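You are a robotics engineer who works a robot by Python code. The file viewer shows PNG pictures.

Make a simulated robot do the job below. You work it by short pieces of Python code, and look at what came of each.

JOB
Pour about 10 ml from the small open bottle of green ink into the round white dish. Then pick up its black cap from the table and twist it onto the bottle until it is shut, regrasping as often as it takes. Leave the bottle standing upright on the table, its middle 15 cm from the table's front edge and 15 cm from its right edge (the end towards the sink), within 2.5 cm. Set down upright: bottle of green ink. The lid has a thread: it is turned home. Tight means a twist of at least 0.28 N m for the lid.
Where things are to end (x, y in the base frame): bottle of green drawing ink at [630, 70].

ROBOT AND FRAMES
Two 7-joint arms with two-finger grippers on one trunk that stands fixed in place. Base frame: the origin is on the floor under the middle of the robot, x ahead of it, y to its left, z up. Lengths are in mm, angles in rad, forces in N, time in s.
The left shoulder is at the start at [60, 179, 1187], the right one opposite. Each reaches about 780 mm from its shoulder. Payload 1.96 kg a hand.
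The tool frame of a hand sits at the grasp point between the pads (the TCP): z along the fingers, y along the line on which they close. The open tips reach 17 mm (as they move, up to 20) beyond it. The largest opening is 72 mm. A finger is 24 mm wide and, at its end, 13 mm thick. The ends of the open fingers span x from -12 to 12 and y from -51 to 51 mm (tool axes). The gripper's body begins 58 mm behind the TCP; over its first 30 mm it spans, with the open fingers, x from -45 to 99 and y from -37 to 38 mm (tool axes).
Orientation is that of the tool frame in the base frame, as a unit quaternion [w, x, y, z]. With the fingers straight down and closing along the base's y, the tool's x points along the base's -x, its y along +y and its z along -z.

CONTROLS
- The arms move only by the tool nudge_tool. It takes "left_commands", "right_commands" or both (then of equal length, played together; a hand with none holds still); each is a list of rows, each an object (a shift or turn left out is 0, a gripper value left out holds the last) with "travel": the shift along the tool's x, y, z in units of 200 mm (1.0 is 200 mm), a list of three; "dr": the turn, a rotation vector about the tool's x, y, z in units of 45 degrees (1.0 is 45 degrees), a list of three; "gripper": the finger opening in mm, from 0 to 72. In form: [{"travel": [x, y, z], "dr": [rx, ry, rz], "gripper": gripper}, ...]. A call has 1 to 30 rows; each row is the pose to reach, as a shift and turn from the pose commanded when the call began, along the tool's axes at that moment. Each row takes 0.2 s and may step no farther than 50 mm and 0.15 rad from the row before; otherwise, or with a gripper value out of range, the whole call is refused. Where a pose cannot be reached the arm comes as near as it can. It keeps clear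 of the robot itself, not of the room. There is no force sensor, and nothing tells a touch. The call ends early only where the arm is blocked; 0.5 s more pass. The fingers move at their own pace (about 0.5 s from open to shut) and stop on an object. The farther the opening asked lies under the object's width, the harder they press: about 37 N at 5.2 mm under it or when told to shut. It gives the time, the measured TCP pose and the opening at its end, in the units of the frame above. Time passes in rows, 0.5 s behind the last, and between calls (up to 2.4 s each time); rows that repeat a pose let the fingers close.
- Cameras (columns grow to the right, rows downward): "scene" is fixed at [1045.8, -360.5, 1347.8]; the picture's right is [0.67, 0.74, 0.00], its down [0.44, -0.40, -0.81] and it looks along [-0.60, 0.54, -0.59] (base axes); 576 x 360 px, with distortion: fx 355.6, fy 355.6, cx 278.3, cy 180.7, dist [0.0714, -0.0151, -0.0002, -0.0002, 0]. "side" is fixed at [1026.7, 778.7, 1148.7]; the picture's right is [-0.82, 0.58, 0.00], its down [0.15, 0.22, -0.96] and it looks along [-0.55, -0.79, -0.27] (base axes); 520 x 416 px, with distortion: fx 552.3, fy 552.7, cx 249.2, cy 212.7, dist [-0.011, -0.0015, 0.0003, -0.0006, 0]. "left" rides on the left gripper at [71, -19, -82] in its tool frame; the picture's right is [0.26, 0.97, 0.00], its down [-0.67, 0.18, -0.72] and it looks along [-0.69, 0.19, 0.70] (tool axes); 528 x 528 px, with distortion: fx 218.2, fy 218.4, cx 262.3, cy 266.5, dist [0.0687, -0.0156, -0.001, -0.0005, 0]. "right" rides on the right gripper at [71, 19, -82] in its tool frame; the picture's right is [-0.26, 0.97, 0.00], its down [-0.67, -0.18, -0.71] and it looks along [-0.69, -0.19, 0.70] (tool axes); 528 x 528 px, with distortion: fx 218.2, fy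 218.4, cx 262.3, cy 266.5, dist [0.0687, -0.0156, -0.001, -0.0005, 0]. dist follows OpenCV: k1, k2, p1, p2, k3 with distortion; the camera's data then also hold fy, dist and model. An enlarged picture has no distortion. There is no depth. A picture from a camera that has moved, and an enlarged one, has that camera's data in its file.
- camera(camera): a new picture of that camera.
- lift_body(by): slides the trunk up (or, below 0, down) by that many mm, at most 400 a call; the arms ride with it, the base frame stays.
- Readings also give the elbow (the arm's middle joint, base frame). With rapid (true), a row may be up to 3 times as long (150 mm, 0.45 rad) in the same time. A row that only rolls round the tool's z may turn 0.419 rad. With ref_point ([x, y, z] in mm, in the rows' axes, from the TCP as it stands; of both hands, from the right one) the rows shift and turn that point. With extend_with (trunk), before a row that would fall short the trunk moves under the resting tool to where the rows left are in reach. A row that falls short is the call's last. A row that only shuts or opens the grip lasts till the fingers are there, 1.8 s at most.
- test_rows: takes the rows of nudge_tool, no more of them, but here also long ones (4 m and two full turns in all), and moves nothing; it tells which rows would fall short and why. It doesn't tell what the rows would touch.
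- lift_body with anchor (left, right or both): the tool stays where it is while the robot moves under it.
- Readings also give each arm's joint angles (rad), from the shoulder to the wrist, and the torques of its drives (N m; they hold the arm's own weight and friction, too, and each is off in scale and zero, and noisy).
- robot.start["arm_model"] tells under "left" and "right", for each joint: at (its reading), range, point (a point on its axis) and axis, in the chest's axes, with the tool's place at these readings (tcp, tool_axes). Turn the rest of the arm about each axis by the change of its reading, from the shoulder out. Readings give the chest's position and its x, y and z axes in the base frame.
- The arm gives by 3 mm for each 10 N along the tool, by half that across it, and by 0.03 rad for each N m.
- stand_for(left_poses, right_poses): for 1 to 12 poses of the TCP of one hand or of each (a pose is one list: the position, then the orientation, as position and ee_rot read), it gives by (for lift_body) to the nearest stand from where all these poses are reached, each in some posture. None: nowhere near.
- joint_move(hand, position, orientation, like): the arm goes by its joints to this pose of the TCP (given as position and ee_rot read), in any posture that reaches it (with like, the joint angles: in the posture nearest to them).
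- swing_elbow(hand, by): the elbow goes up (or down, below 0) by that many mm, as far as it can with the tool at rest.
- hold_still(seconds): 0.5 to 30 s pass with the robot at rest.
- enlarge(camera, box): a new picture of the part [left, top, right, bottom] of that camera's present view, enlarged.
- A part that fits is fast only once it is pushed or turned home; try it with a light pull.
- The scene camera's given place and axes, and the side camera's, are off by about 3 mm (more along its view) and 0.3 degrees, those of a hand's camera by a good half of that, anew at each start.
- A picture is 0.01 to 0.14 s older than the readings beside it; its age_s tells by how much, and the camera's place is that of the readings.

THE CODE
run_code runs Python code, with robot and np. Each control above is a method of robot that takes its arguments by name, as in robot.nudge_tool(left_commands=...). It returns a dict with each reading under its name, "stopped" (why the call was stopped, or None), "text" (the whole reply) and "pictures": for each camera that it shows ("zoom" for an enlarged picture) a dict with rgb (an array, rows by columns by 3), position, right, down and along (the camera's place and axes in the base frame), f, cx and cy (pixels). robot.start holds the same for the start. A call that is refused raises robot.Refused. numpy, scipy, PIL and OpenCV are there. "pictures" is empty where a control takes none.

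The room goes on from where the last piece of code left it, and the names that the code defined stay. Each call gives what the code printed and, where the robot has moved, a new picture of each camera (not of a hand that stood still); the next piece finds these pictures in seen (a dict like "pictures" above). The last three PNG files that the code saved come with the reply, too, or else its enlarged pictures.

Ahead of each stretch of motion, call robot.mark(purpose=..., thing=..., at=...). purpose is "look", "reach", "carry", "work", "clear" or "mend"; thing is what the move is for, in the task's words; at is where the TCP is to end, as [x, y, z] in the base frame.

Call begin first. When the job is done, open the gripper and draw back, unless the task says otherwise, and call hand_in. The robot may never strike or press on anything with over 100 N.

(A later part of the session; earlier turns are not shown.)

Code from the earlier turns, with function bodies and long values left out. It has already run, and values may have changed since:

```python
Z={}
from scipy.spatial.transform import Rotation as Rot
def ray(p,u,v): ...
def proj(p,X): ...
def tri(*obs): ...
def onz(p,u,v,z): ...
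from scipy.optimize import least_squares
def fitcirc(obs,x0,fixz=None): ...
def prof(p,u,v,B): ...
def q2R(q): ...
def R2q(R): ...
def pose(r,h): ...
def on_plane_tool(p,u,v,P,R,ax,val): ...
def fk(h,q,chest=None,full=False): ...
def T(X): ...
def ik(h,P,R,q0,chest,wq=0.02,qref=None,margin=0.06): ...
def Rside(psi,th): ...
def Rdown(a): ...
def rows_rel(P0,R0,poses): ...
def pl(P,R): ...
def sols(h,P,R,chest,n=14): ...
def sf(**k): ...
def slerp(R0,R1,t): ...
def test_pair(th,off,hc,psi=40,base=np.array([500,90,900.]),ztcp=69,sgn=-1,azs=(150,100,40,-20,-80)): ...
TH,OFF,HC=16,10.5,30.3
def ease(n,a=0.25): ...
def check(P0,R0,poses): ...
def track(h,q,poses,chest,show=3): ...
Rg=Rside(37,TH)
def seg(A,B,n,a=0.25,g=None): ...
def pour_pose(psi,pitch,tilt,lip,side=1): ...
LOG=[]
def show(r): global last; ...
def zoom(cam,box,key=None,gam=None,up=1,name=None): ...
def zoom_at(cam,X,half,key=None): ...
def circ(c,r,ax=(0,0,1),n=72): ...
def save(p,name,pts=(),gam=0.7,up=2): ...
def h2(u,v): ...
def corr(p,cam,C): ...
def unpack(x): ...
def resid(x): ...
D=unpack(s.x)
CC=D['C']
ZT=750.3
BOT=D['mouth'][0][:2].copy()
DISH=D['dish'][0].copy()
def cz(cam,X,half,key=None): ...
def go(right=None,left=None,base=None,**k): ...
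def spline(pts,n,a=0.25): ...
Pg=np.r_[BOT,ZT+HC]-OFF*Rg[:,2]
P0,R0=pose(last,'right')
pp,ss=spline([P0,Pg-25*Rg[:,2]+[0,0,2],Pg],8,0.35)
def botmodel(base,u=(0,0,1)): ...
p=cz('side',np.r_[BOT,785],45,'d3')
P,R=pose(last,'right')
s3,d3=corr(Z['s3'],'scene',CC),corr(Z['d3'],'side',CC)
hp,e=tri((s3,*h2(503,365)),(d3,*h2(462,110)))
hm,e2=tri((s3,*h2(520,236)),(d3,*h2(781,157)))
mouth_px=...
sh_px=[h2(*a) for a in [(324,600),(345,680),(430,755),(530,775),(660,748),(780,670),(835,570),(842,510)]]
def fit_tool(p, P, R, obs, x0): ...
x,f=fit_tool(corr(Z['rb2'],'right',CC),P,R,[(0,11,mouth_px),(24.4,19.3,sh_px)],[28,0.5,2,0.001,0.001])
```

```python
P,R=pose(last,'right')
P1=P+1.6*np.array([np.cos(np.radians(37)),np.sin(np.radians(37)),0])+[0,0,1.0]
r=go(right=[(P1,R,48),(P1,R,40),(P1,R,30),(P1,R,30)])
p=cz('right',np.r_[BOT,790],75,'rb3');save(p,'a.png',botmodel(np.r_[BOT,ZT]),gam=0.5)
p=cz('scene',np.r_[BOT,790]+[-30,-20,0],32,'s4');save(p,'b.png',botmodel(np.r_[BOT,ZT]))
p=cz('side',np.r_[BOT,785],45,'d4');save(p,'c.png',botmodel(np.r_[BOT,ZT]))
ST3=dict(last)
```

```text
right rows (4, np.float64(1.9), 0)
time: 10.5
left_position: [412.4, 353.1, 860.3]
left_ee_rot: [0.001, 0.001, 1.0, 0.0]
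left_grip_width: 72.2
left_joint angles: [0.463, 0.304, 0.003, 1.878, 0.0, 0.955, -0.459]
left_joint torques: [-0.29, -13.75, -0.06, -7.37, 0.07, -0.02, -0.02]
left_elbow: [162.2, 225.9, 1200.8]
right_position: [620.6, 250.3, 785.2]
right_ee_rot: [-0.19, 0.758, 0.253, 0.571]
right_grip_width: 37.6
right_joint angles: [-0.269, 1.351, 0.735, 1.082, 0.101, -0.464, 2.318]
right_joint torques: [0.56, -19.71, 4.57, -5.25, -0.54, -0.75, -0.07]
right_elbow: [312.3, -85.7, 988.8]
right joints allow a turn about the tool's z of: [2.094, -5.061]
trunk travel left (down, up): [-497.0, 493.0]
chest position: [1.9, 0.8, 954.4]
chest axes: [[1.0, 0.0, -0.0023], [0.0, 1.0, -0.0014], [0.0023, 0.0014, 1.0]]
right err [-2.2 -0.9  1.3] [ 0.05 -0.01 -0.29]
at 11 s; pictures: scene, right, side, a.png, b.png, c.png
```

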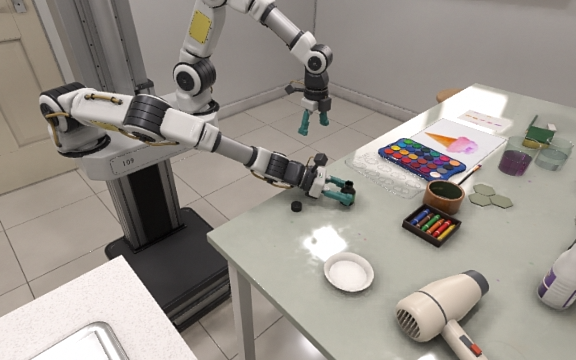

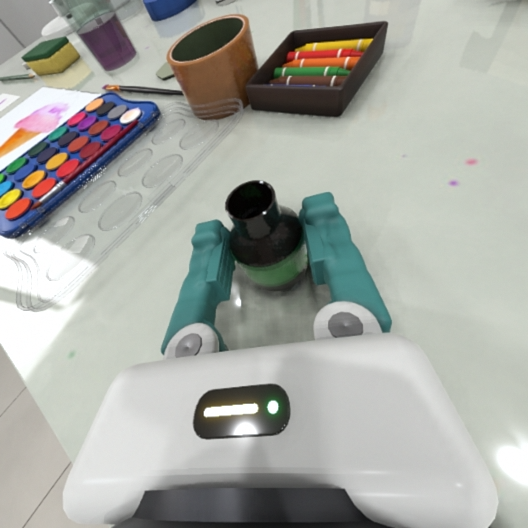

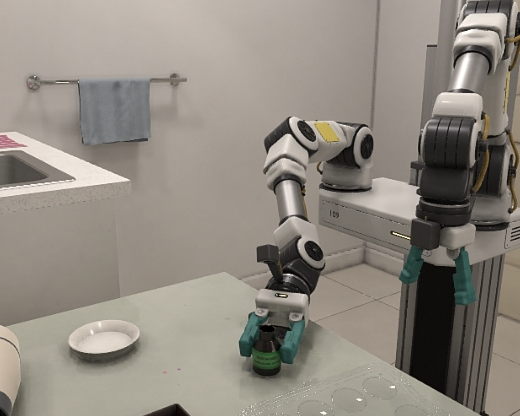

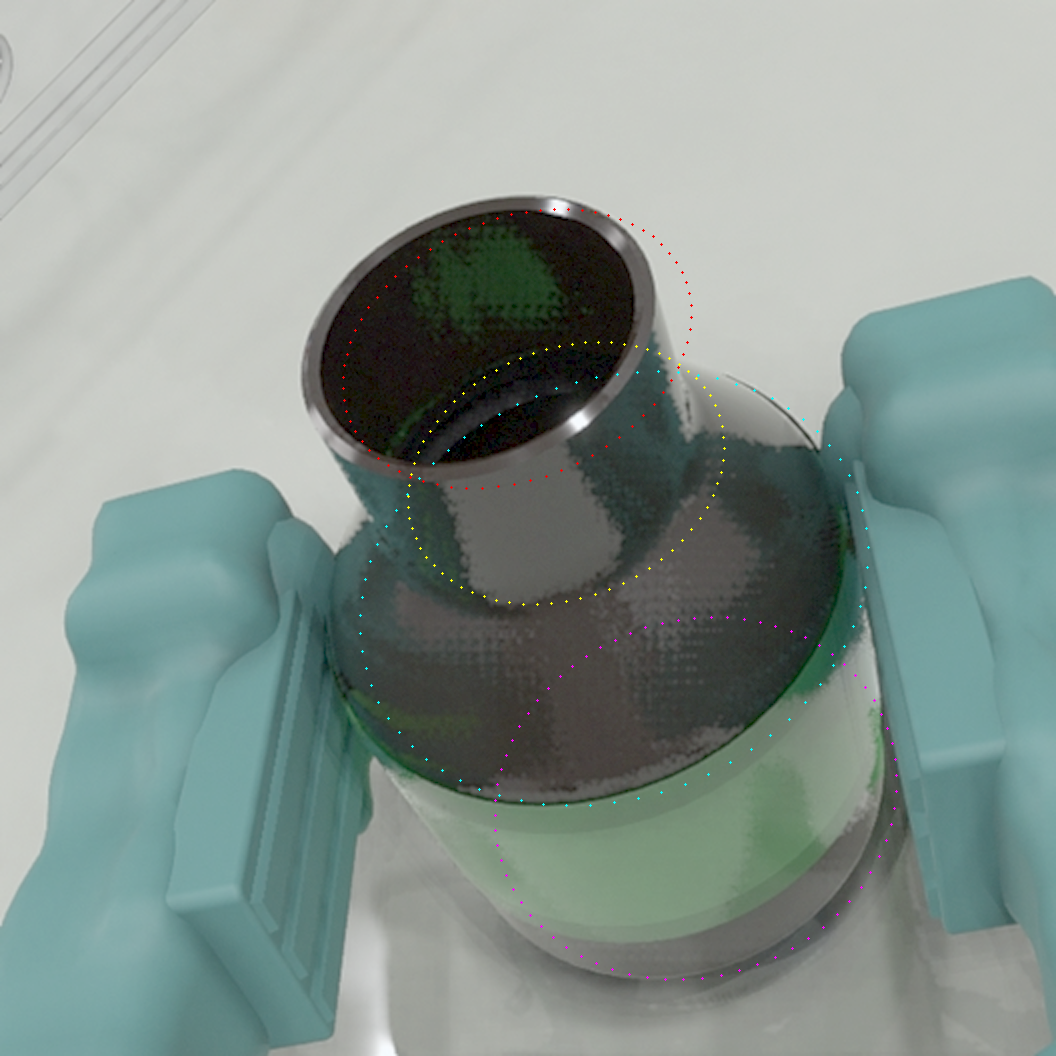

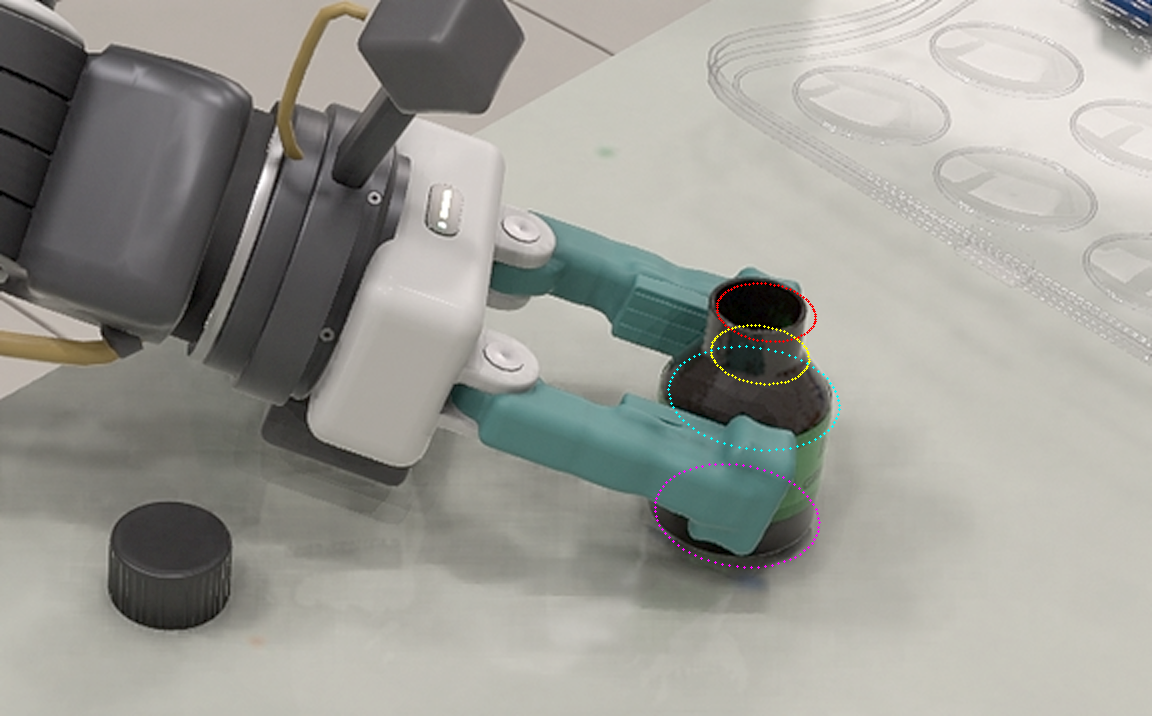

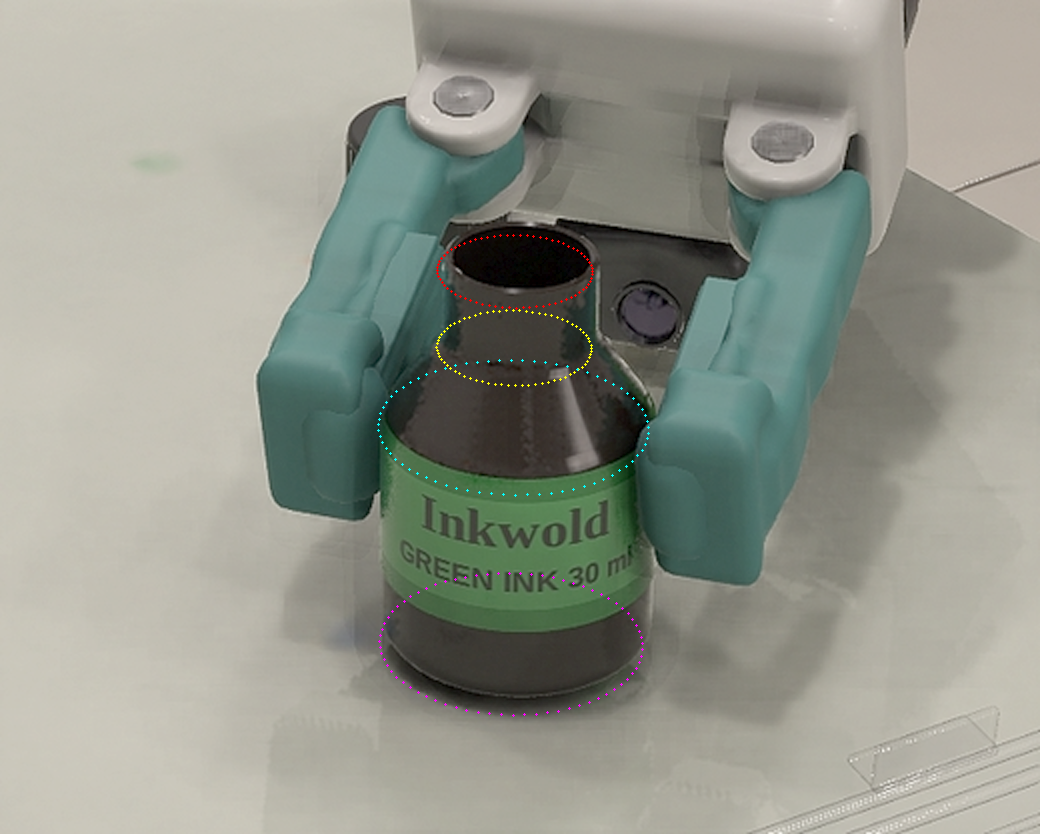

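```python
P,R=pose(last,'right')
s4,d4=corr(Z['s4'],'scene',CC),corr(Z['d4'],'side',CC)
hp,e=tri((s4,*h2(503,355.5)),(d4,*h2(463,96)));hm,e2=tri((s4,*h2(520,228)),(d4,*h2(782,143)))
print('hinge seen - predicted',hp-(P+R@D['h+']),hm-(P+R@D['h-']),e,e2)
def cdist(p,c,rad,u,uv):
    cc=proj(p,circ(c,rad,u,180));i=np.argmin(np.linalg.norm(cc-uv,axis=1));t=cc[(i+1)%180]-cc[i-1];t/=np.linalg.norm(t)
    d=np.array(uv)-cc[i];return (d[0]*t[1]-d[1]*t[0])*np.linalg.norm(c-p['position'])/p['f']
def fit_axis(obs,c0,u0,prior=0.2):
    u0=np.array(u0,float);e1=np.cross(u0,[0.1,1,0.2]);e1/=np.linalg.norm(e1);e2=np.cross(u0,e1)
    def U(x): u=u0+x[3]*e1+x[4]*e2;return u/np.linalg.norm(u)
    def res(x):
        u=U(x);return [cdist(p,x[:3]-dh*u,rad,u,uv)/0.2 for p,dh,rad,pts in obs for uv in pts]+list(x[3:]/prior)
    s=least_squares(res,np.r_[c0,0,0],x_scale=[1,1,1,.02,.02],loss='soft_l1');return s.x[:3],U(s.x),np.round(s.fun*0.2,2)
H=lambda L:[h2(*a) for a in L]
rb3=corr(Z['rb3'],'right',CC)
m3=H([(302,375),(327,303),(400,234),(530,196),(600,212),(657,298),(612,397),(520,459),(420,479),(340,452)])
sh3=H([(345,700),(430,783),(530,805),(660,778),(780,698),(838,590)])
c,u,f=fit_axis([(rb3,0,11,m3),(rb3,24.4,19.3,sh3),(rb3,59.2,19,H([(580,968),(660,979),(760,955),(850,885)]))],[629,256,811],[0,0,1])
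print('handcam',c,u,R.T@(c-P),R.T@u,f)
c2,u2,f=fit_axis([(s4,0,11,H([(709,305),(757,277),(807,307)])),(d4,0,11,H([(443,258),(520,222),(600,258),(520,295)])),(d4,24.4,19.3,H([(420,460),(520,478),(620,456)])),(d4,59.2,19,H([(420,676),(520,697),(610,677)])),(s4,59.2,19,H([(680,540),(780,556),(805,538)]))],[629,256,811],[0,0,1])
print('fixed',c2,u2,f)
# retained volume against tilt
def retained(tilt,wall=1.0,zb=2.0):
    zz=np.linspace(zb,59.7,400);rr=np.interp(zz,[0,35.3,47.7,59.7],[19.3,19.3,11,11])-wall
    t=np.radians(tilt);rn=11-wall
    lev=np.min((zz*np.cos(t)-rr*np.sin(t))[-1:]) if tilt<=90 else np.max((zz*np.cos(t)-rr*np.sin(t))[zz>47.7])
    d=np.clip((zz*np.cos(t)-lev)/np.sin(t)/rr,-1,1)
    A=rr**2*(np.arccos(d)-d*np.sqrt(1-d*d));return np.trapezoid(A,zz)/1000
for t in range(40,96,5): print(t,round(retained(t),1),round(retained(t,1.5,3),1))
```

```text
hinge seen - predicted [ 0.893  0.597 -1.051] [ 0.816  0.427 -1.261] [0.2, 0.2] [0.3, 0.3]
handcam [628.462 257.802 812.251] [-0.002  0.006  1.   ] [28.98  -1.259  2.899] [ 0.962 -0.005 -0.274] [-0.01  0.07  0.08  0.02  0.01 -0.12  0.03  0.12  0.    0.02 -0.15 -0.2  -0.06  0.17 -0.04  0.01 -0.06  0.24  0.17 -0.36  0.   -0.01]
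fixed [628.397 255.877 811.459] [-0.01   0.006  1.   ] [-0.05  0.01  0.06 -0.02  0.29 -0.34 -0.42 -0.51  0.13  0.21  0.04  0.26  0.06  1.19 -0.17  0.05  0.01 -0.01]
40 44.0 40.6
45 42.8 39.7
50 41.2 38.3
55 39.0 36.3
60 35.9 33.6
65 31.7 29.8
70 26.5 25.0
75 21.2 20.1
80 16.0 15.2
85 11.2 10.7
90 6.8 6.5
95 4.3 4.1
at 11 s; pictures: none, as the robot has not moved
```

```python
from scipy.optimize import brentq
MT=np.array([29.0,-0.5,2.9]);UT=np.array([0.962,0,-0.274]);UT/=np.linalg.norm(UT)
def boxpts(x,y,z,n=5):
    g=np.stack(np.meshgrid(np.linspace(*x,n),np.linspace(*y,n),np.linspace(*z,n)),-1).reshape(-1,3);return g
def hand_pts(open_,hand='right'):
    w=open_/2;sg=1 if hand=='right' else -1;L=[]
    for s in (1,-1):
        for z in np.linspace(-50,20,15):
            t=(z+50)/62;yo=35+(w+14-35)*t;yi=17+(w-17)*t;hx=12 if z>3 else 9
            L+=[[x,s*y,z] for x in (-hx,0,hx) for y in (yi,yo)]
    L=[np.array(L),boxpts((-25,25),(-38,38),(-88,-58)),boxpts((-45,-25),(-16,16),(-90,-56))]
    L+=[circ([0,0,z],r) for z,r in [(-95,40),(-120,40),(-150,48),(-188,50)]]
    rt=np.array([-.26,.97*sg,0]);upv=np.array([.67,.18*sg,.71]);bk=np.array([.69,.19*sg,-.70])
    g=boxpts((-12.5,12.5),(-12.5,12.5),(0,25));L.append(np.array([71,19*sg,-82])+g@np.stack([rt,upv,bk]))
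    return np.vstack(L)
HP=np.vstack([hand_pts(38)]+botmodel(MT-59.7*UT,UT))
def clearance(P,R):
    X=P+HP@R.T;rr=np.linalg.norm(X[:,:2]-DISH[:2],axis=1)
    prof=np.array([[r,np.interp(r,[0,37,48,50.5],[755,755,767,767])] for r in np.linspace(0,50.5,60)])
    d=np.min(np.hypot(rr[:,None]-prof[:,0],X[:,2:3]-prof[:,1]))
    return round(d,1),round(X[:,2].min()-ZT,1)
def pour_pose(tilt,lip,psi=9,pitch=14):
    R0=Rside(psi,pitch)
    f=lambda r:(R0@Rot.from_rotvec([0,0,-r]).as_matrix()@UT)[2]-np.cos(np.radians(tilt))
    r=brentq(f,0,3.0);R=R0@Rot.from_rotvec([0,0,-r]).as_matrix()
    u=R@UT;dn=np.array([0,0,-1.]);dn=dn-u*(dn@u);dn/=np.linalg.norm(dn)
    return np.array(lip,float)-11*dn-R@MT,R
def tilt_of(R): return np.degrees(np.arccos((R@UT)[2]))
def lipz(t): return np.interp(t,[0,20,40,55,65,75,90],[845,840,826,815,809,804,798])
LIPXY=[773,60]
q=np.array(last['right_joint angles'])
for t in (10,20,40,55,60,65,70,75,80,85,90):
    P1,R1=pour_pose(t,LIPXY+[lipz(t)]);q,e,a=ik('right',P1,R1,q,954.4,wq=0.05);pts=fk('right',q,954.4,True)[2]
    print(t,P1.round(0),(R1@UT).round(2),clearance(P1,R1),q.round(2),round(e,1),np.linalg.norm(pts[5]-pts[1]).round(0))
P0,R0=pose(last,'right');P1,R1=pour_pose(58,LIPXY+[lipz(58)])
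Pa,Ra=pour_pose(25,LIPXY+[lipz(25)])
pp,ss=spline([P0,P0+[4,-5,22],P0+[45,-70,45],Pa+[-22,45,3],P1+[-2,6,3],P1],24,0.22)
path2=[]
for i,(p,s) in enumerate(zip(pp,ss)):
    k=(i+1)/len(ss);w=np.clip((k-0.45)/0.55,0,1);w=w*w*(3-2*w);y=np.clip((s-0.05)/0.85,0,1);y=y*y*(3-2*y)
    rfin=np.linalg.norm(Rot.from_matrix(Rside(9,14).T@R1).as_rotvec())
    path2.append((p,slerp(R0,Rside(9,14),y)@Rot.from_rotvec([0,0,-rfin*w]).as_matrix(),None))
for p,R_,_ in path2: print(p.round(0),round(tilt_of(R_),1),clearance(p,R_),(p+R_@MT).round(0))
print(check(P0,R0,path2),robot.test_rows(right_commands=rows_rel(P0,R0,path2))['text'])
```

```text
10 [768.  43. 818.] [-0.06  0.16  0.98] (np.float64(20.5), np.float64(32.5)) [-0.14  1.4   0.56  0.74  0.52 -0.42  1.96] 0.0 569.0
20 [768.  38. 818.] [-0.1   0.33  0.94] (np.float64(19.7), np.float64(31.3)) [-0.16  1.37  0.48  0.76  0.53 -0.41  1.85] 0.0 567.0
40 [771.  31. 813.] [-0.19  0.61  0.77] (np.float64(10.5), np.float64(25.2)) [-0.2   1.36  0.33  0.75  0.52 -0.37  1.63] 0.0 568.0
55 [772.  29. 810.] [-0.26  0.78  0.57] (np.float64(7.5), np.float64(21.7)) [-0.24  1.37  0.21  0.73  0.54 -0.35  1.46] 0.0 570.0
60 [773.  28. 810.] [-0.29  0.82  0.5 ] (np.float64(9.1), np.float64(20.9)) [-0.26  1.37  0.17  0.72  0.54 -0.34  1.4 ] 0.0 570.0
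65 [774.  28. 809.] [-0.31  0.85  0.42] (np.float64(9.2), np.float64(20.4)) [-0.27  1.37  0.13  0.72  0.55 -0.33  1.34] 0.0 570.0
70 [774.  28. 810.] [-0.34  0.88  0.34] (np.float64(7.9), np.float64(20.8)) [-0.29  1.37  0.09  0.71  0.56 -0.32  1.28] 0.0 571.0
75 [774.  29. 810.] [-0.36  0.9   0.26] (np.float64(6.2), np.float64(21.4)) [-0.31  1.37  0.04  0.7   0.57 -0.31  1.22] 0.0 571.0
80 [775.  29. 811.] [-0.39  0.91  0.17] (np.float64(6.3), np.float64(22.7)) [-0.33  1.37 -0.    0.7   0.59 -0.29  1.16] 0.0 572.0
85 [775.  30. 812.] [-0.41  0.91  0.09] (np.float64(7.7), np.float64(24.4)) [-0.34  1.37 -0.05  0.69  0.6  -0.28  1.1 ] 0.0 572.0
90 [775.  31. 812.] [-0.43  0.9  -0.  ] (np.float64(9.5), np.float64(24.5)) [-0.36  1.38 -0.1   0.68  0.62 -0.27  1.04] 0.0 573.0
[621. 250. 787.] 0.1 (np.float64(158.5), np.float64(4.2)) [629. 257. 814.]
[621. 249. 791.] 0.1 (np.float64(157.8), np.float64(8.8)) [630. 256. 818.]
[623. 248. 799.] 0.1 (np.float64(156.5), np.float64(16.1)) [631. 255. 826.]
[625. 245. 808.] 0.1 (np.float64(153.9), np.float64(25.3)) [633. 252. 835.]
[629. 238. 817.] 0.1 (np.float64(147.8), np.float64(34.4)) [637. 245. 844.]
[636. 227. 824.] 0.1 (np.float64(137.1), np.float64(41.6)) [644. 234. 851.]
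[644. 214. 828.] 0.1 (np.float64(123.3), np.float64(45.8)) [652. 220. 855.]
[653. 199. 830.] 0.3 (np.float64(107.8), np.float64(47.6)) [662. 205. 857.]
[663. 184. 830.] 0.4 (np.float64(91.9), np.float64(47.8)) [672. 190. 857.]
[673. 170. 830.] 0.6 (np.float64(77.1), np.float64(47.2)) [682. 175. 857.]
[683. 157. 829.] 0.8 (np.float64(63.9), np.float64(46.2)) [693. 162. 856.]
[694. 145. 827.] 1.8 (np.float64(51.2), np.float64(44.5)) [703. 150. 855.]
[704. 134. 826.] 4.6 (np.float64(37.9), np.float64(42.1)) [713. 140. 853.]
[714. 123. 824.] 8.8 (np.float64(29.2), np.float64(39.3)) [722. 130. 851.]
[724. 111. 822.] 14.1 (np.float64(24.5), np.float64(36.5)) [731. 121. 849.]
[733. 100. 821.] 20.1 (np.float64(18.2), np.float64(34.1)) [740. 112. 847.]
[742.  88. 820.] 26.5 (np.float64(17.1), np.float64(32.4)) [749. 103. 844.]
[751.  75. 820.] 33.1 (np.float64(23.4), np.float64(31.5)) [757.  93. 842.]
[759.  61. 819.] 39.4 (np.float64(25.2), np.float64(31.0)) [764.  81. 839.]
[765.  49. 817.] 45.3 (np.float64(20.7), np.float64(30.0)) [769.  72. 835.]
[769.  40. 815.] 50.4 (np.float64(14.7), np.float64(27.4)) [772.  64. 831.]
[771.  33. 812.] 54.4 (np.float64(10.1), np.float64(24.2)) [774.  59. 827.]
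[772.  30. 810.] 57.1 (np.float64(8.5), np.float64(21.9)) [775.  56. 824.]
[773.  28. 810.] 58.0 (np.float64(8.4), np.float64(21.2)) [775.  54. 823.]
(24, np.float64(18.0), np.float64(0.116)) every row is in reach
at 11 s; pictures: scene, side
```

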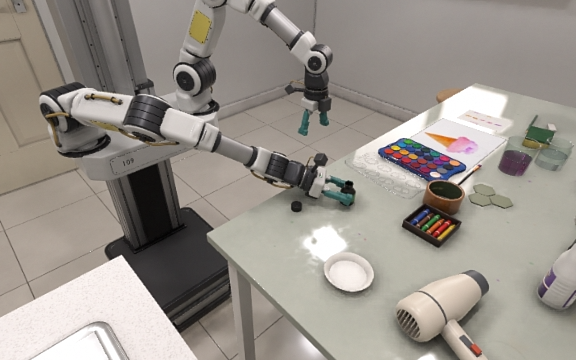

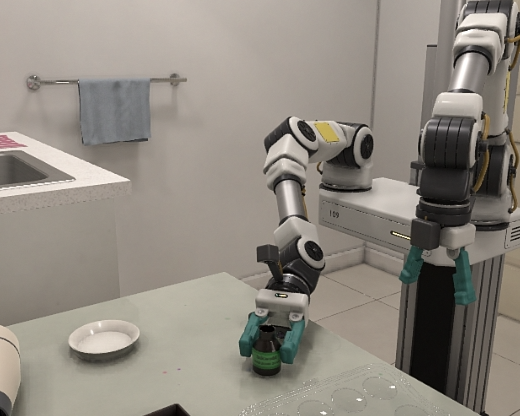

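```python
def lipz(t): return np.interp(t,[0,20,40,55,65,75,90],[845,840,826,816,810,805,799])
P1,R1=pour_pose(50,LIPXY+[lipz(50)])
pp,ss=spline([P0,P0+[4,-5,22],P0+[45,-70,45],Pa+[-22,45,5],P1+[-2,6,3],P1],21,0.22)
rfin=np.linalg.norm(Rot.from_matrix(Rside(9,14).T@R1).as_rotvec());path2=[]
for i,(p,s) in enumerate(zip(pp,ss)):
    k=(i+1)/len(ss);w=np.clip((k-0.48)/0.52,0,1);w=w*w*(3-2*w);y=np.clip((s-0.05)/0.85,0,1);y=y*y*(3-2*y)
    path2.append((p,slerp(R0,Rside(9,14),y)@Rot.from_rotvec([0,0,-rfin*w]).as_matrix(),None))
print(min(clearance(p,R_)[0] for p,R_,_ in path2))
robot.mark(purpose='carry',thing='bottle of green ink',at=[float(x) for x in P1])
r=go(right=path2)
CMD={'right':(P1,R1)}
def look_pour(key):
    P,R=pose(last,'right');print('tilt',round(tilt_of(R),2),'mouth',(P+R@MT).round(1),clearance(P,R))
    p=cz('right',P+R@MT+[0,8,-15],95,key+'r');save(p,'a.png',gam=0.55)
    p=cz('side',DISH+[0,0,22],48,key+'d');save(p,'b.png')
    p=cz('scene',DISH+[0,0,12],36,key+'s');save(p,'c.png')
look_pour('p50')
```

```text
8.2
right rows (21, np.float64(20.4), np.float64(0.12))
time: 15.2
left_position: [412.5, 353.0, 860.3]
left_ee_rot: [0.001, 0.001, 1.0, 0.0]
left_grip_width: 72.2
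left_joint angles: [0.464, 0.3, 0.003, 1.878, 0.0, 0.958, -0.461]
left_joint torques: [-0.13, -13.9, -0.05, -7.46, 0.08, -0.01, -0.01]
left_elbow: [160.0, 229.8, 1199.3]
right_position: [773.3, 29.7, 811.0]
right_ee_rot: [0.222, 0.68, 0.399, 0.574]
right_grip_width: 37.6
right_joint angles: [-0.241, 1.347, 0.215, 0.738, 0.534, -0.34, 1.557]
right_joint torques: [0.64, -21.74, 0.29, -7.36, -0.25, -0.81, -0.11]
right_elbow: [320.2, -105.9, 978.1]
right joints allow a turn about the tool's z of: [3.142, -6.283]
trunk travel left (down, up): [-497.0, 493.0]
chest position: [2.0, 1.0, 952.0]
chest axes: [[1.0, 0.0, -0.0026], [0.0, 1.0, -0.0009], [0.0026, 0.0009, 1.0]]
right err [ 1.4  0.3 -0.5] [0.28 0.09 0.19]
tilt 49.71 mouth [776.6  53.6 827.4] (np.float64(7.8), np.float64(23.7))
at 16 s; pictures: scene, right, side, a.png, b.png, c.png
```

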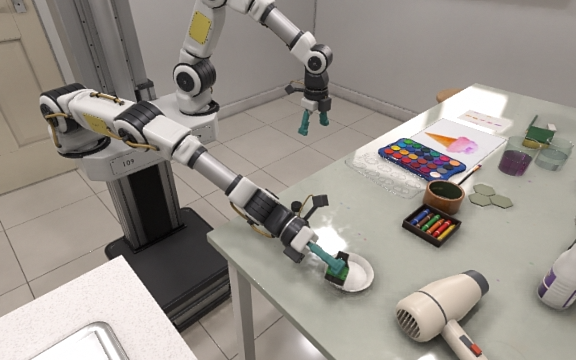

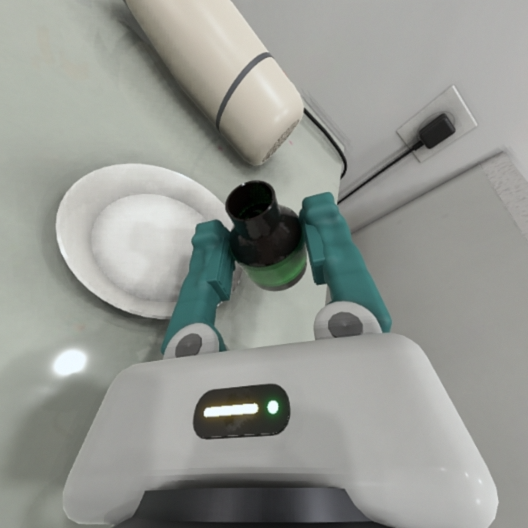

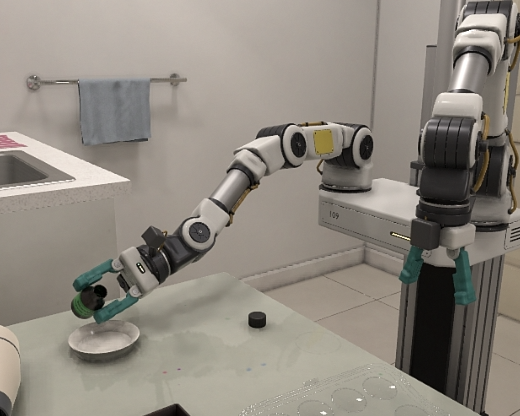

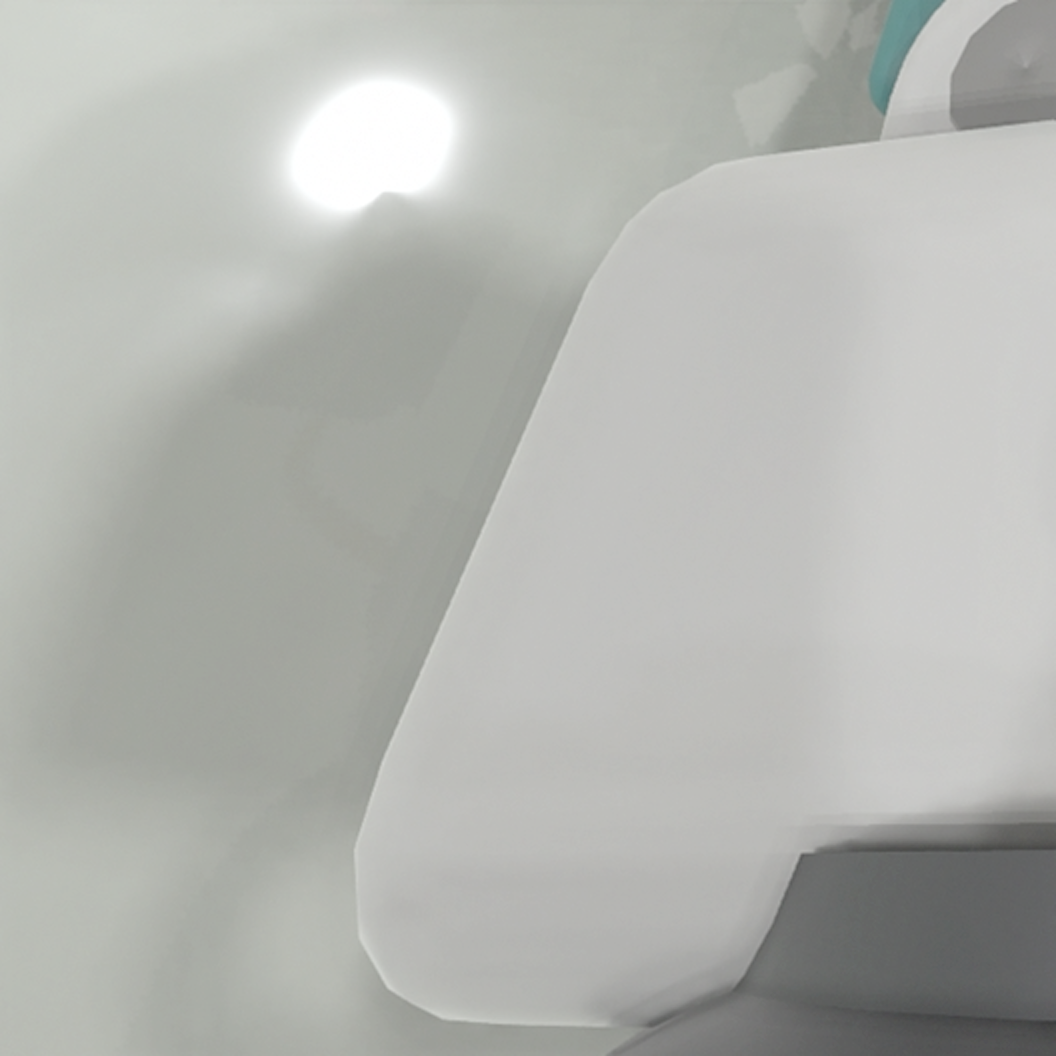

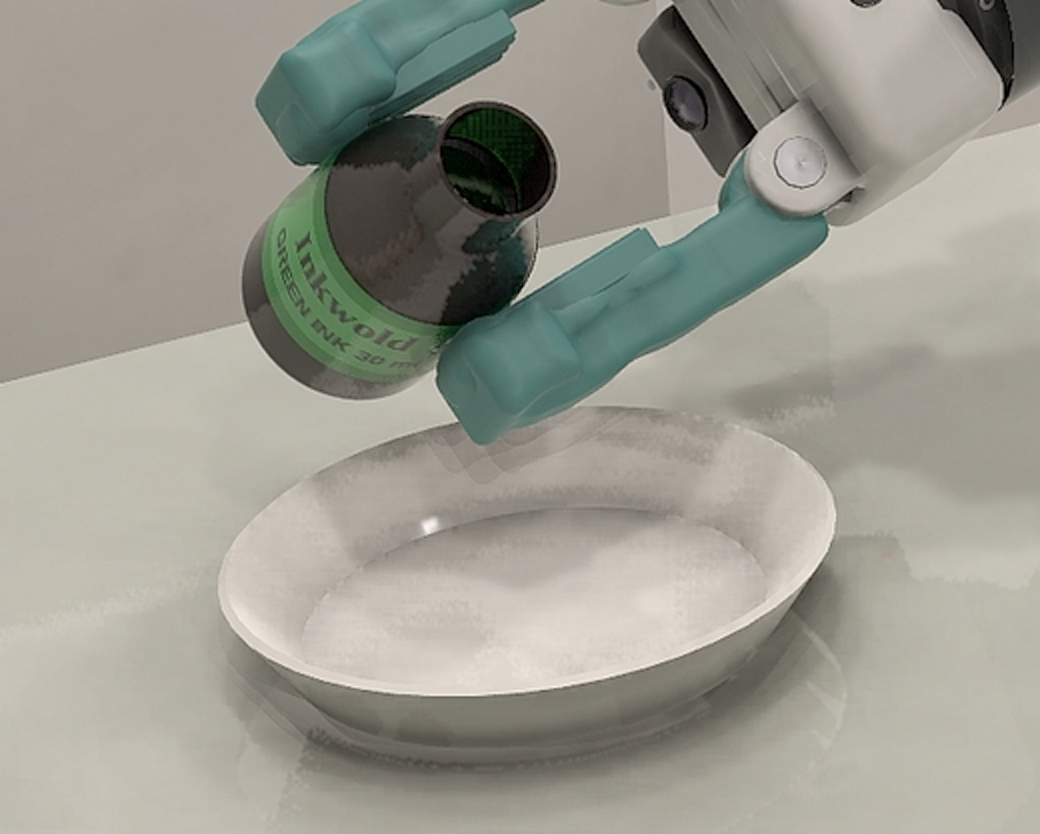

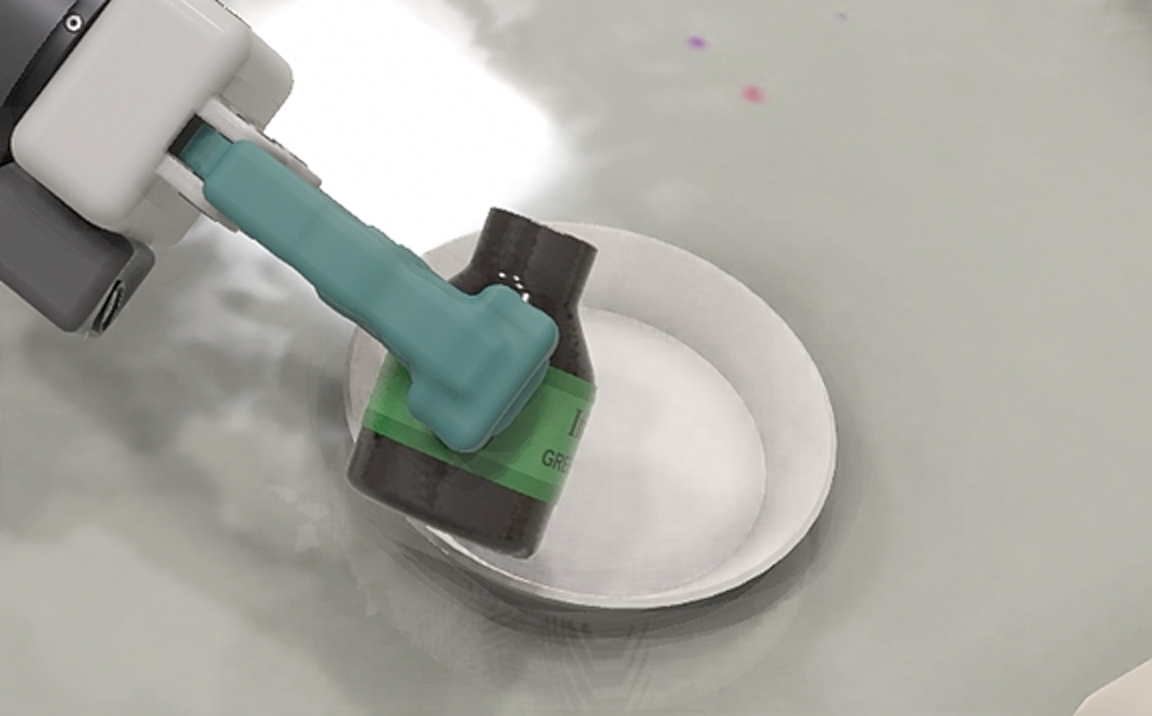

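```python
def zoom_at(cam,X,half,key=None):
    p=robot.camera(camera=cam)['pictures'][cam]
    u,v=proj(p,np.array(X,float))[0];H_,W=p['rgb'].shape[:2]
    hw=half*W/H_
    l=int(np.clip(u-hw,0,W-2*hw));t=int(np.clip(v-half,0,H_-2*half))
    return zoom(cam,[l,t,l+2*hw,t+2*half],key)
P,R=pose(last,'right')
p=cz('side',P+R@MT-[0,5,8],24,'m50d');save(p,'a.png',gam=0.4)
p=cz('right',P+R@(MT-10*UT),50,'m50r');save(p,'b.png',gam=0.4)
p=cz('right',DISH-[0,0,8],95,'e50r');save(p,'c.png',[circ(DISH,50),circ(DISH-[0,0,12],37.3)],gam=1.2)
```

```text
at 16 s; pictures: a.png, b.png, c.png
```

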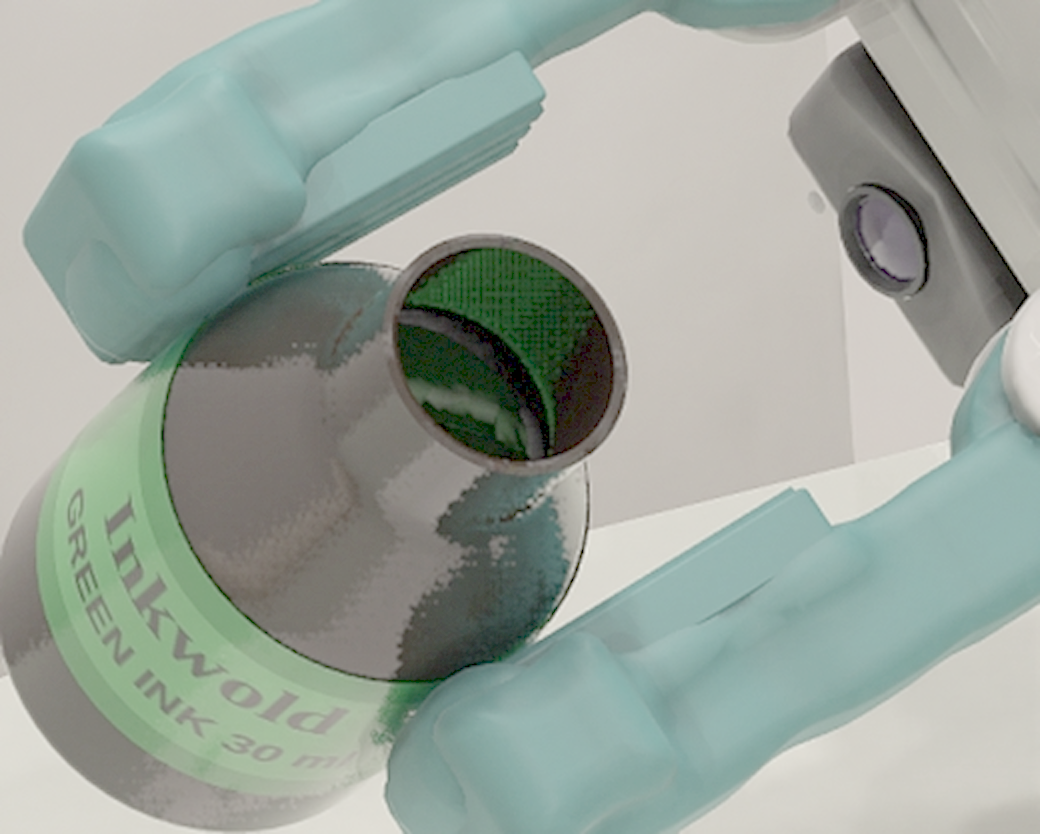

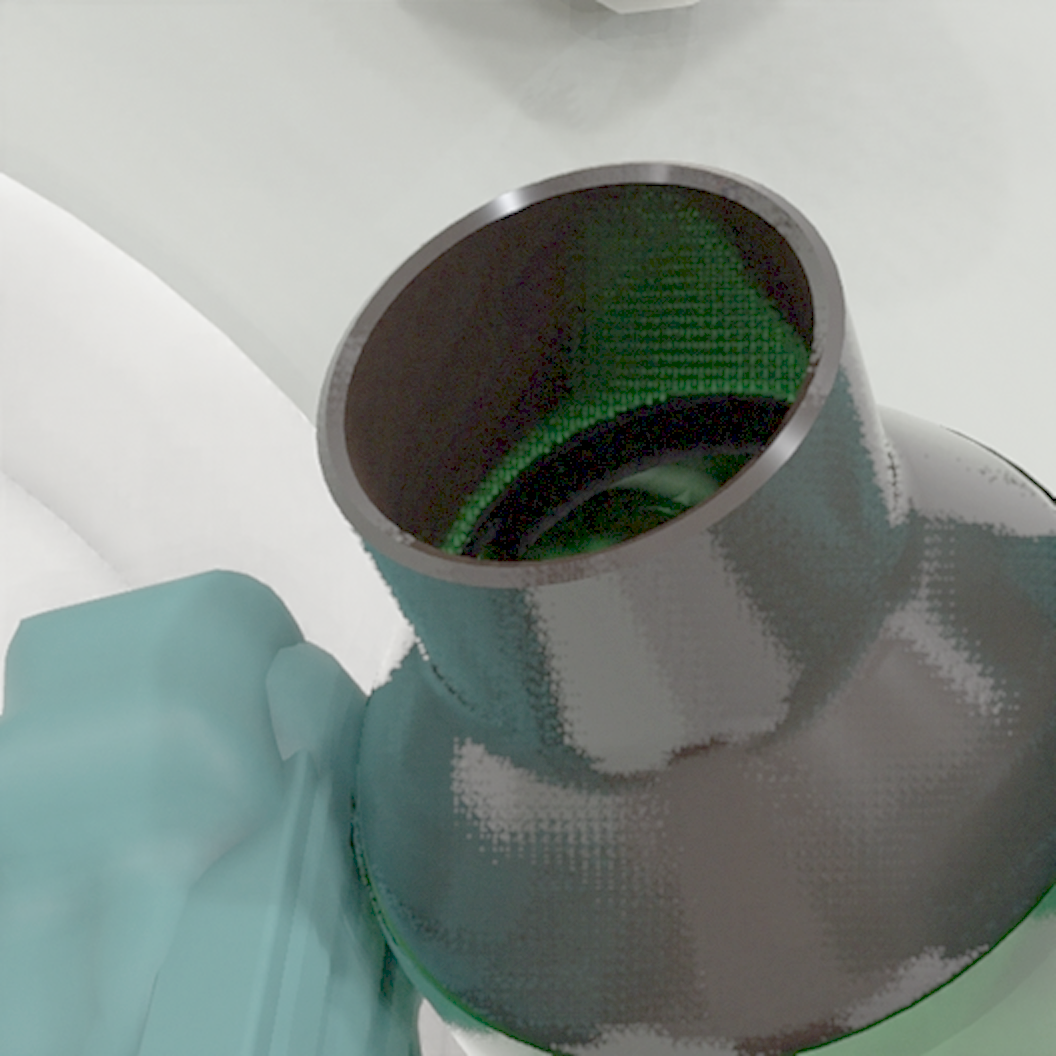

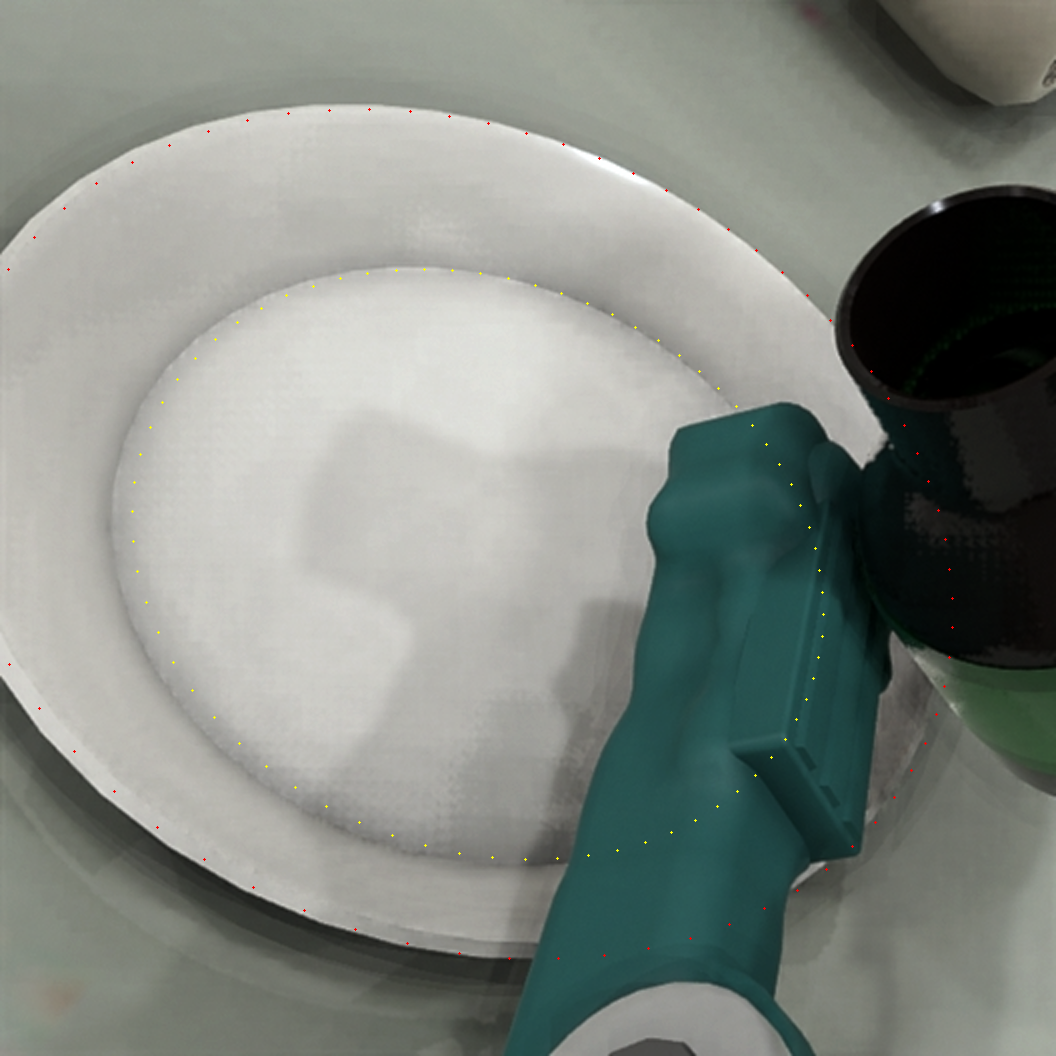

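```python
TILT=50
def tilt_to(t,n,hold=0):
    global TILT
    ps=[pour_pose(x,LIPXY+[lipz(x)])+(None,) for x in TILT+(t-TILT)*ease(n,0.3)]
    ps+=[ps[-1]]*hold
    robot.mark(purpose='work',thing='pour green ink into the round white dish',at=[float(x) for x in ps[-1][0]])
    P0,R0=CMD['right']
    r=robot.nudge_tool(right_commands=rows_rel(P0,R0,ps));global last;last=r;LOG.append({k:v for k,v in r.items() if k!='pictures'})
    CMD['right']=ps[-1][:2];TILT=t
    print('t',r['time'],r['stopped'],'grip',r['right_grip_width'],'err',(pose(r,'right')[0]-ps[-1][0]).round(1))
def look_pour(key):
    P,R=pose(last,'right');print('tilt',round(tilt_of(R),2),'mouth',(P+R@MT).round(1),clearance(P,R))
    p=cz('side',P+R@MT-[0,0,22],36,key+'d');save(p,'a.png',gam=0.5)
    p=cz('right',DISH-[0,0,4],112,key+'r');save(p,'b.png',gam=0.8)
    p=cz('right',P+R@(MT-8*UT),48,key+'m');save(p,'c.png',gam=0.4,up=1)
tilt_to(63,5);look_pour('p63')
```

```text
t 17.0 None grip 37.6 err [ 1.  -0.4 -0.1]
tilt 62.85 mouth [775.7  54.9 821. ] (np.float64(10.8), np.float64(21.5))
at 18 s; pictures: scene, right, side, a.png, b.png, c.png
```

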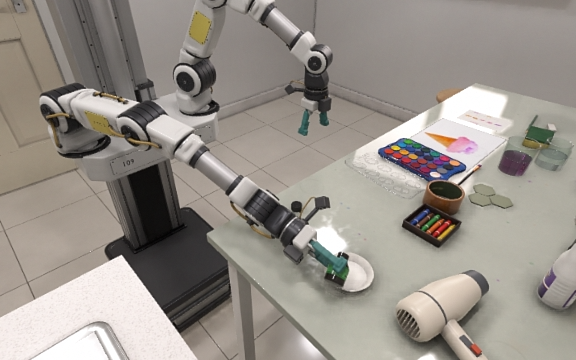

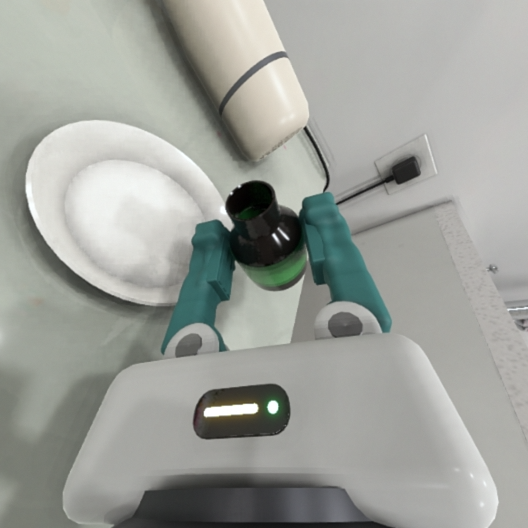

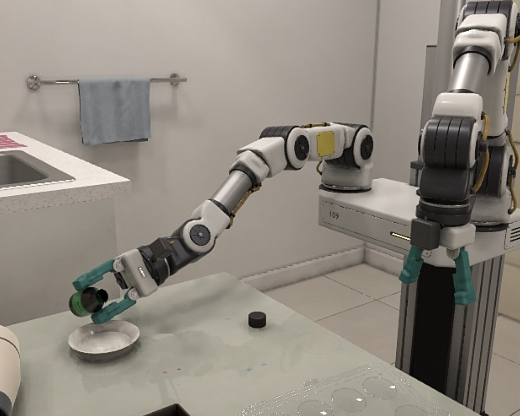

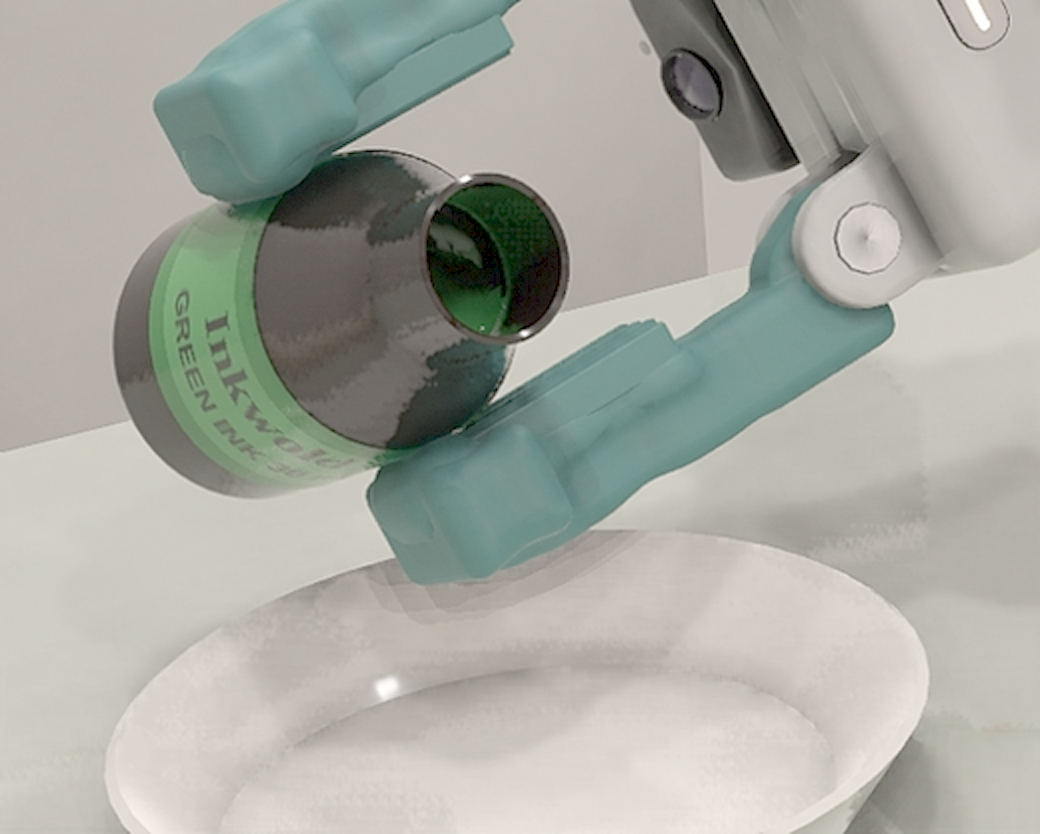

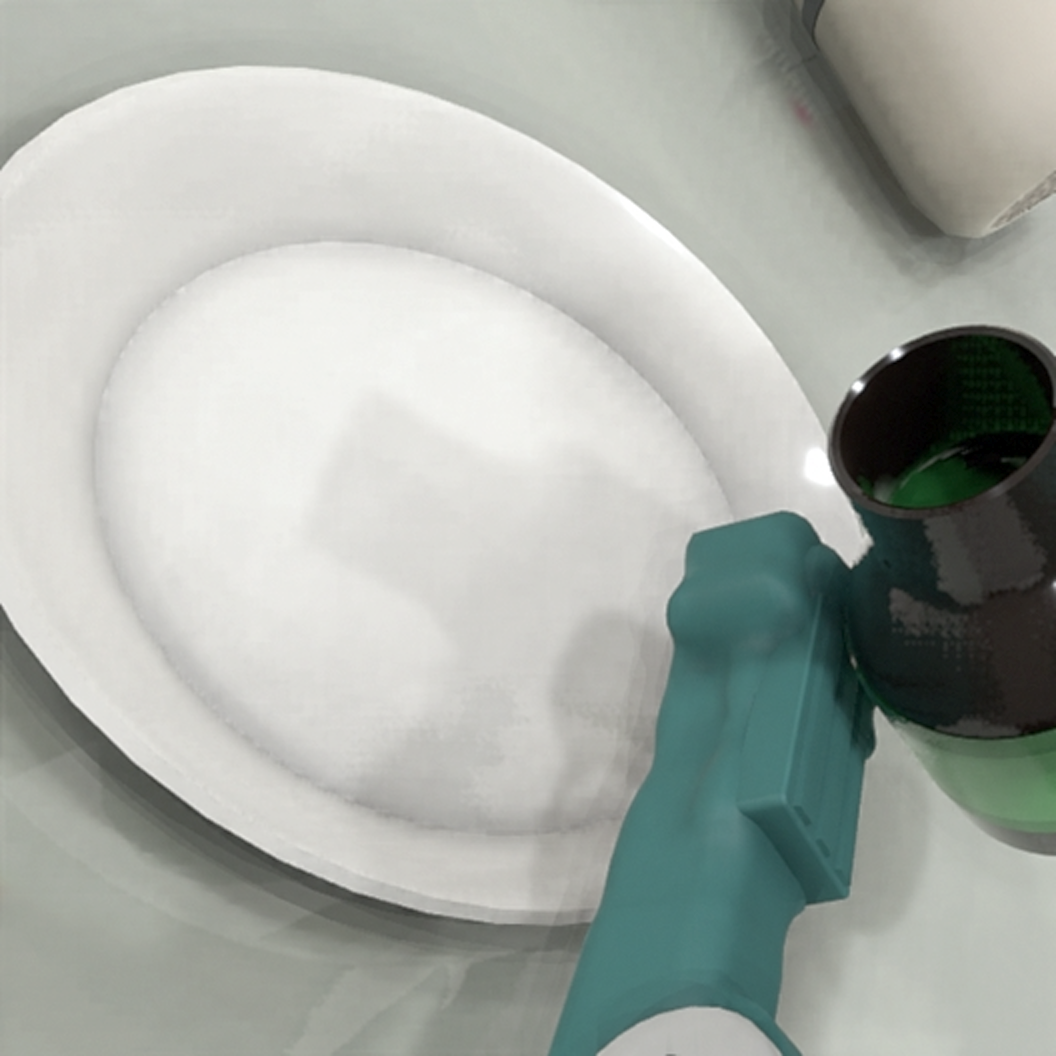

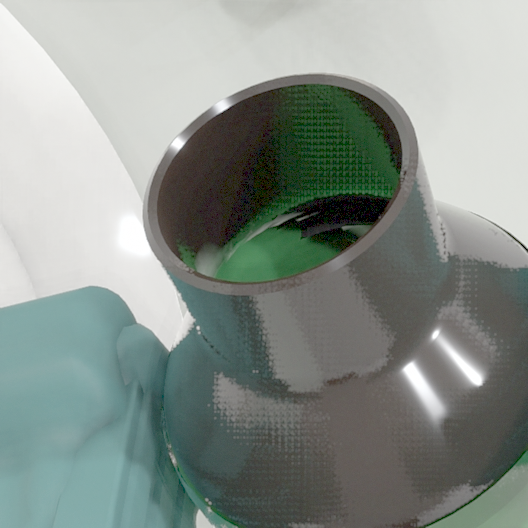

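```python
tilt_to(72,5,1);look_pour('p72')
```

```text
t 19.0 None grip 37.6 err [2.1 1.1 0.7]
tilt 71.84 mouth [776.5  57.9 817.7] (np.float64(8.9), np.float64(22.6))
at 19 s; pictures: scene, right, side, a.png, b.png, c.png
```

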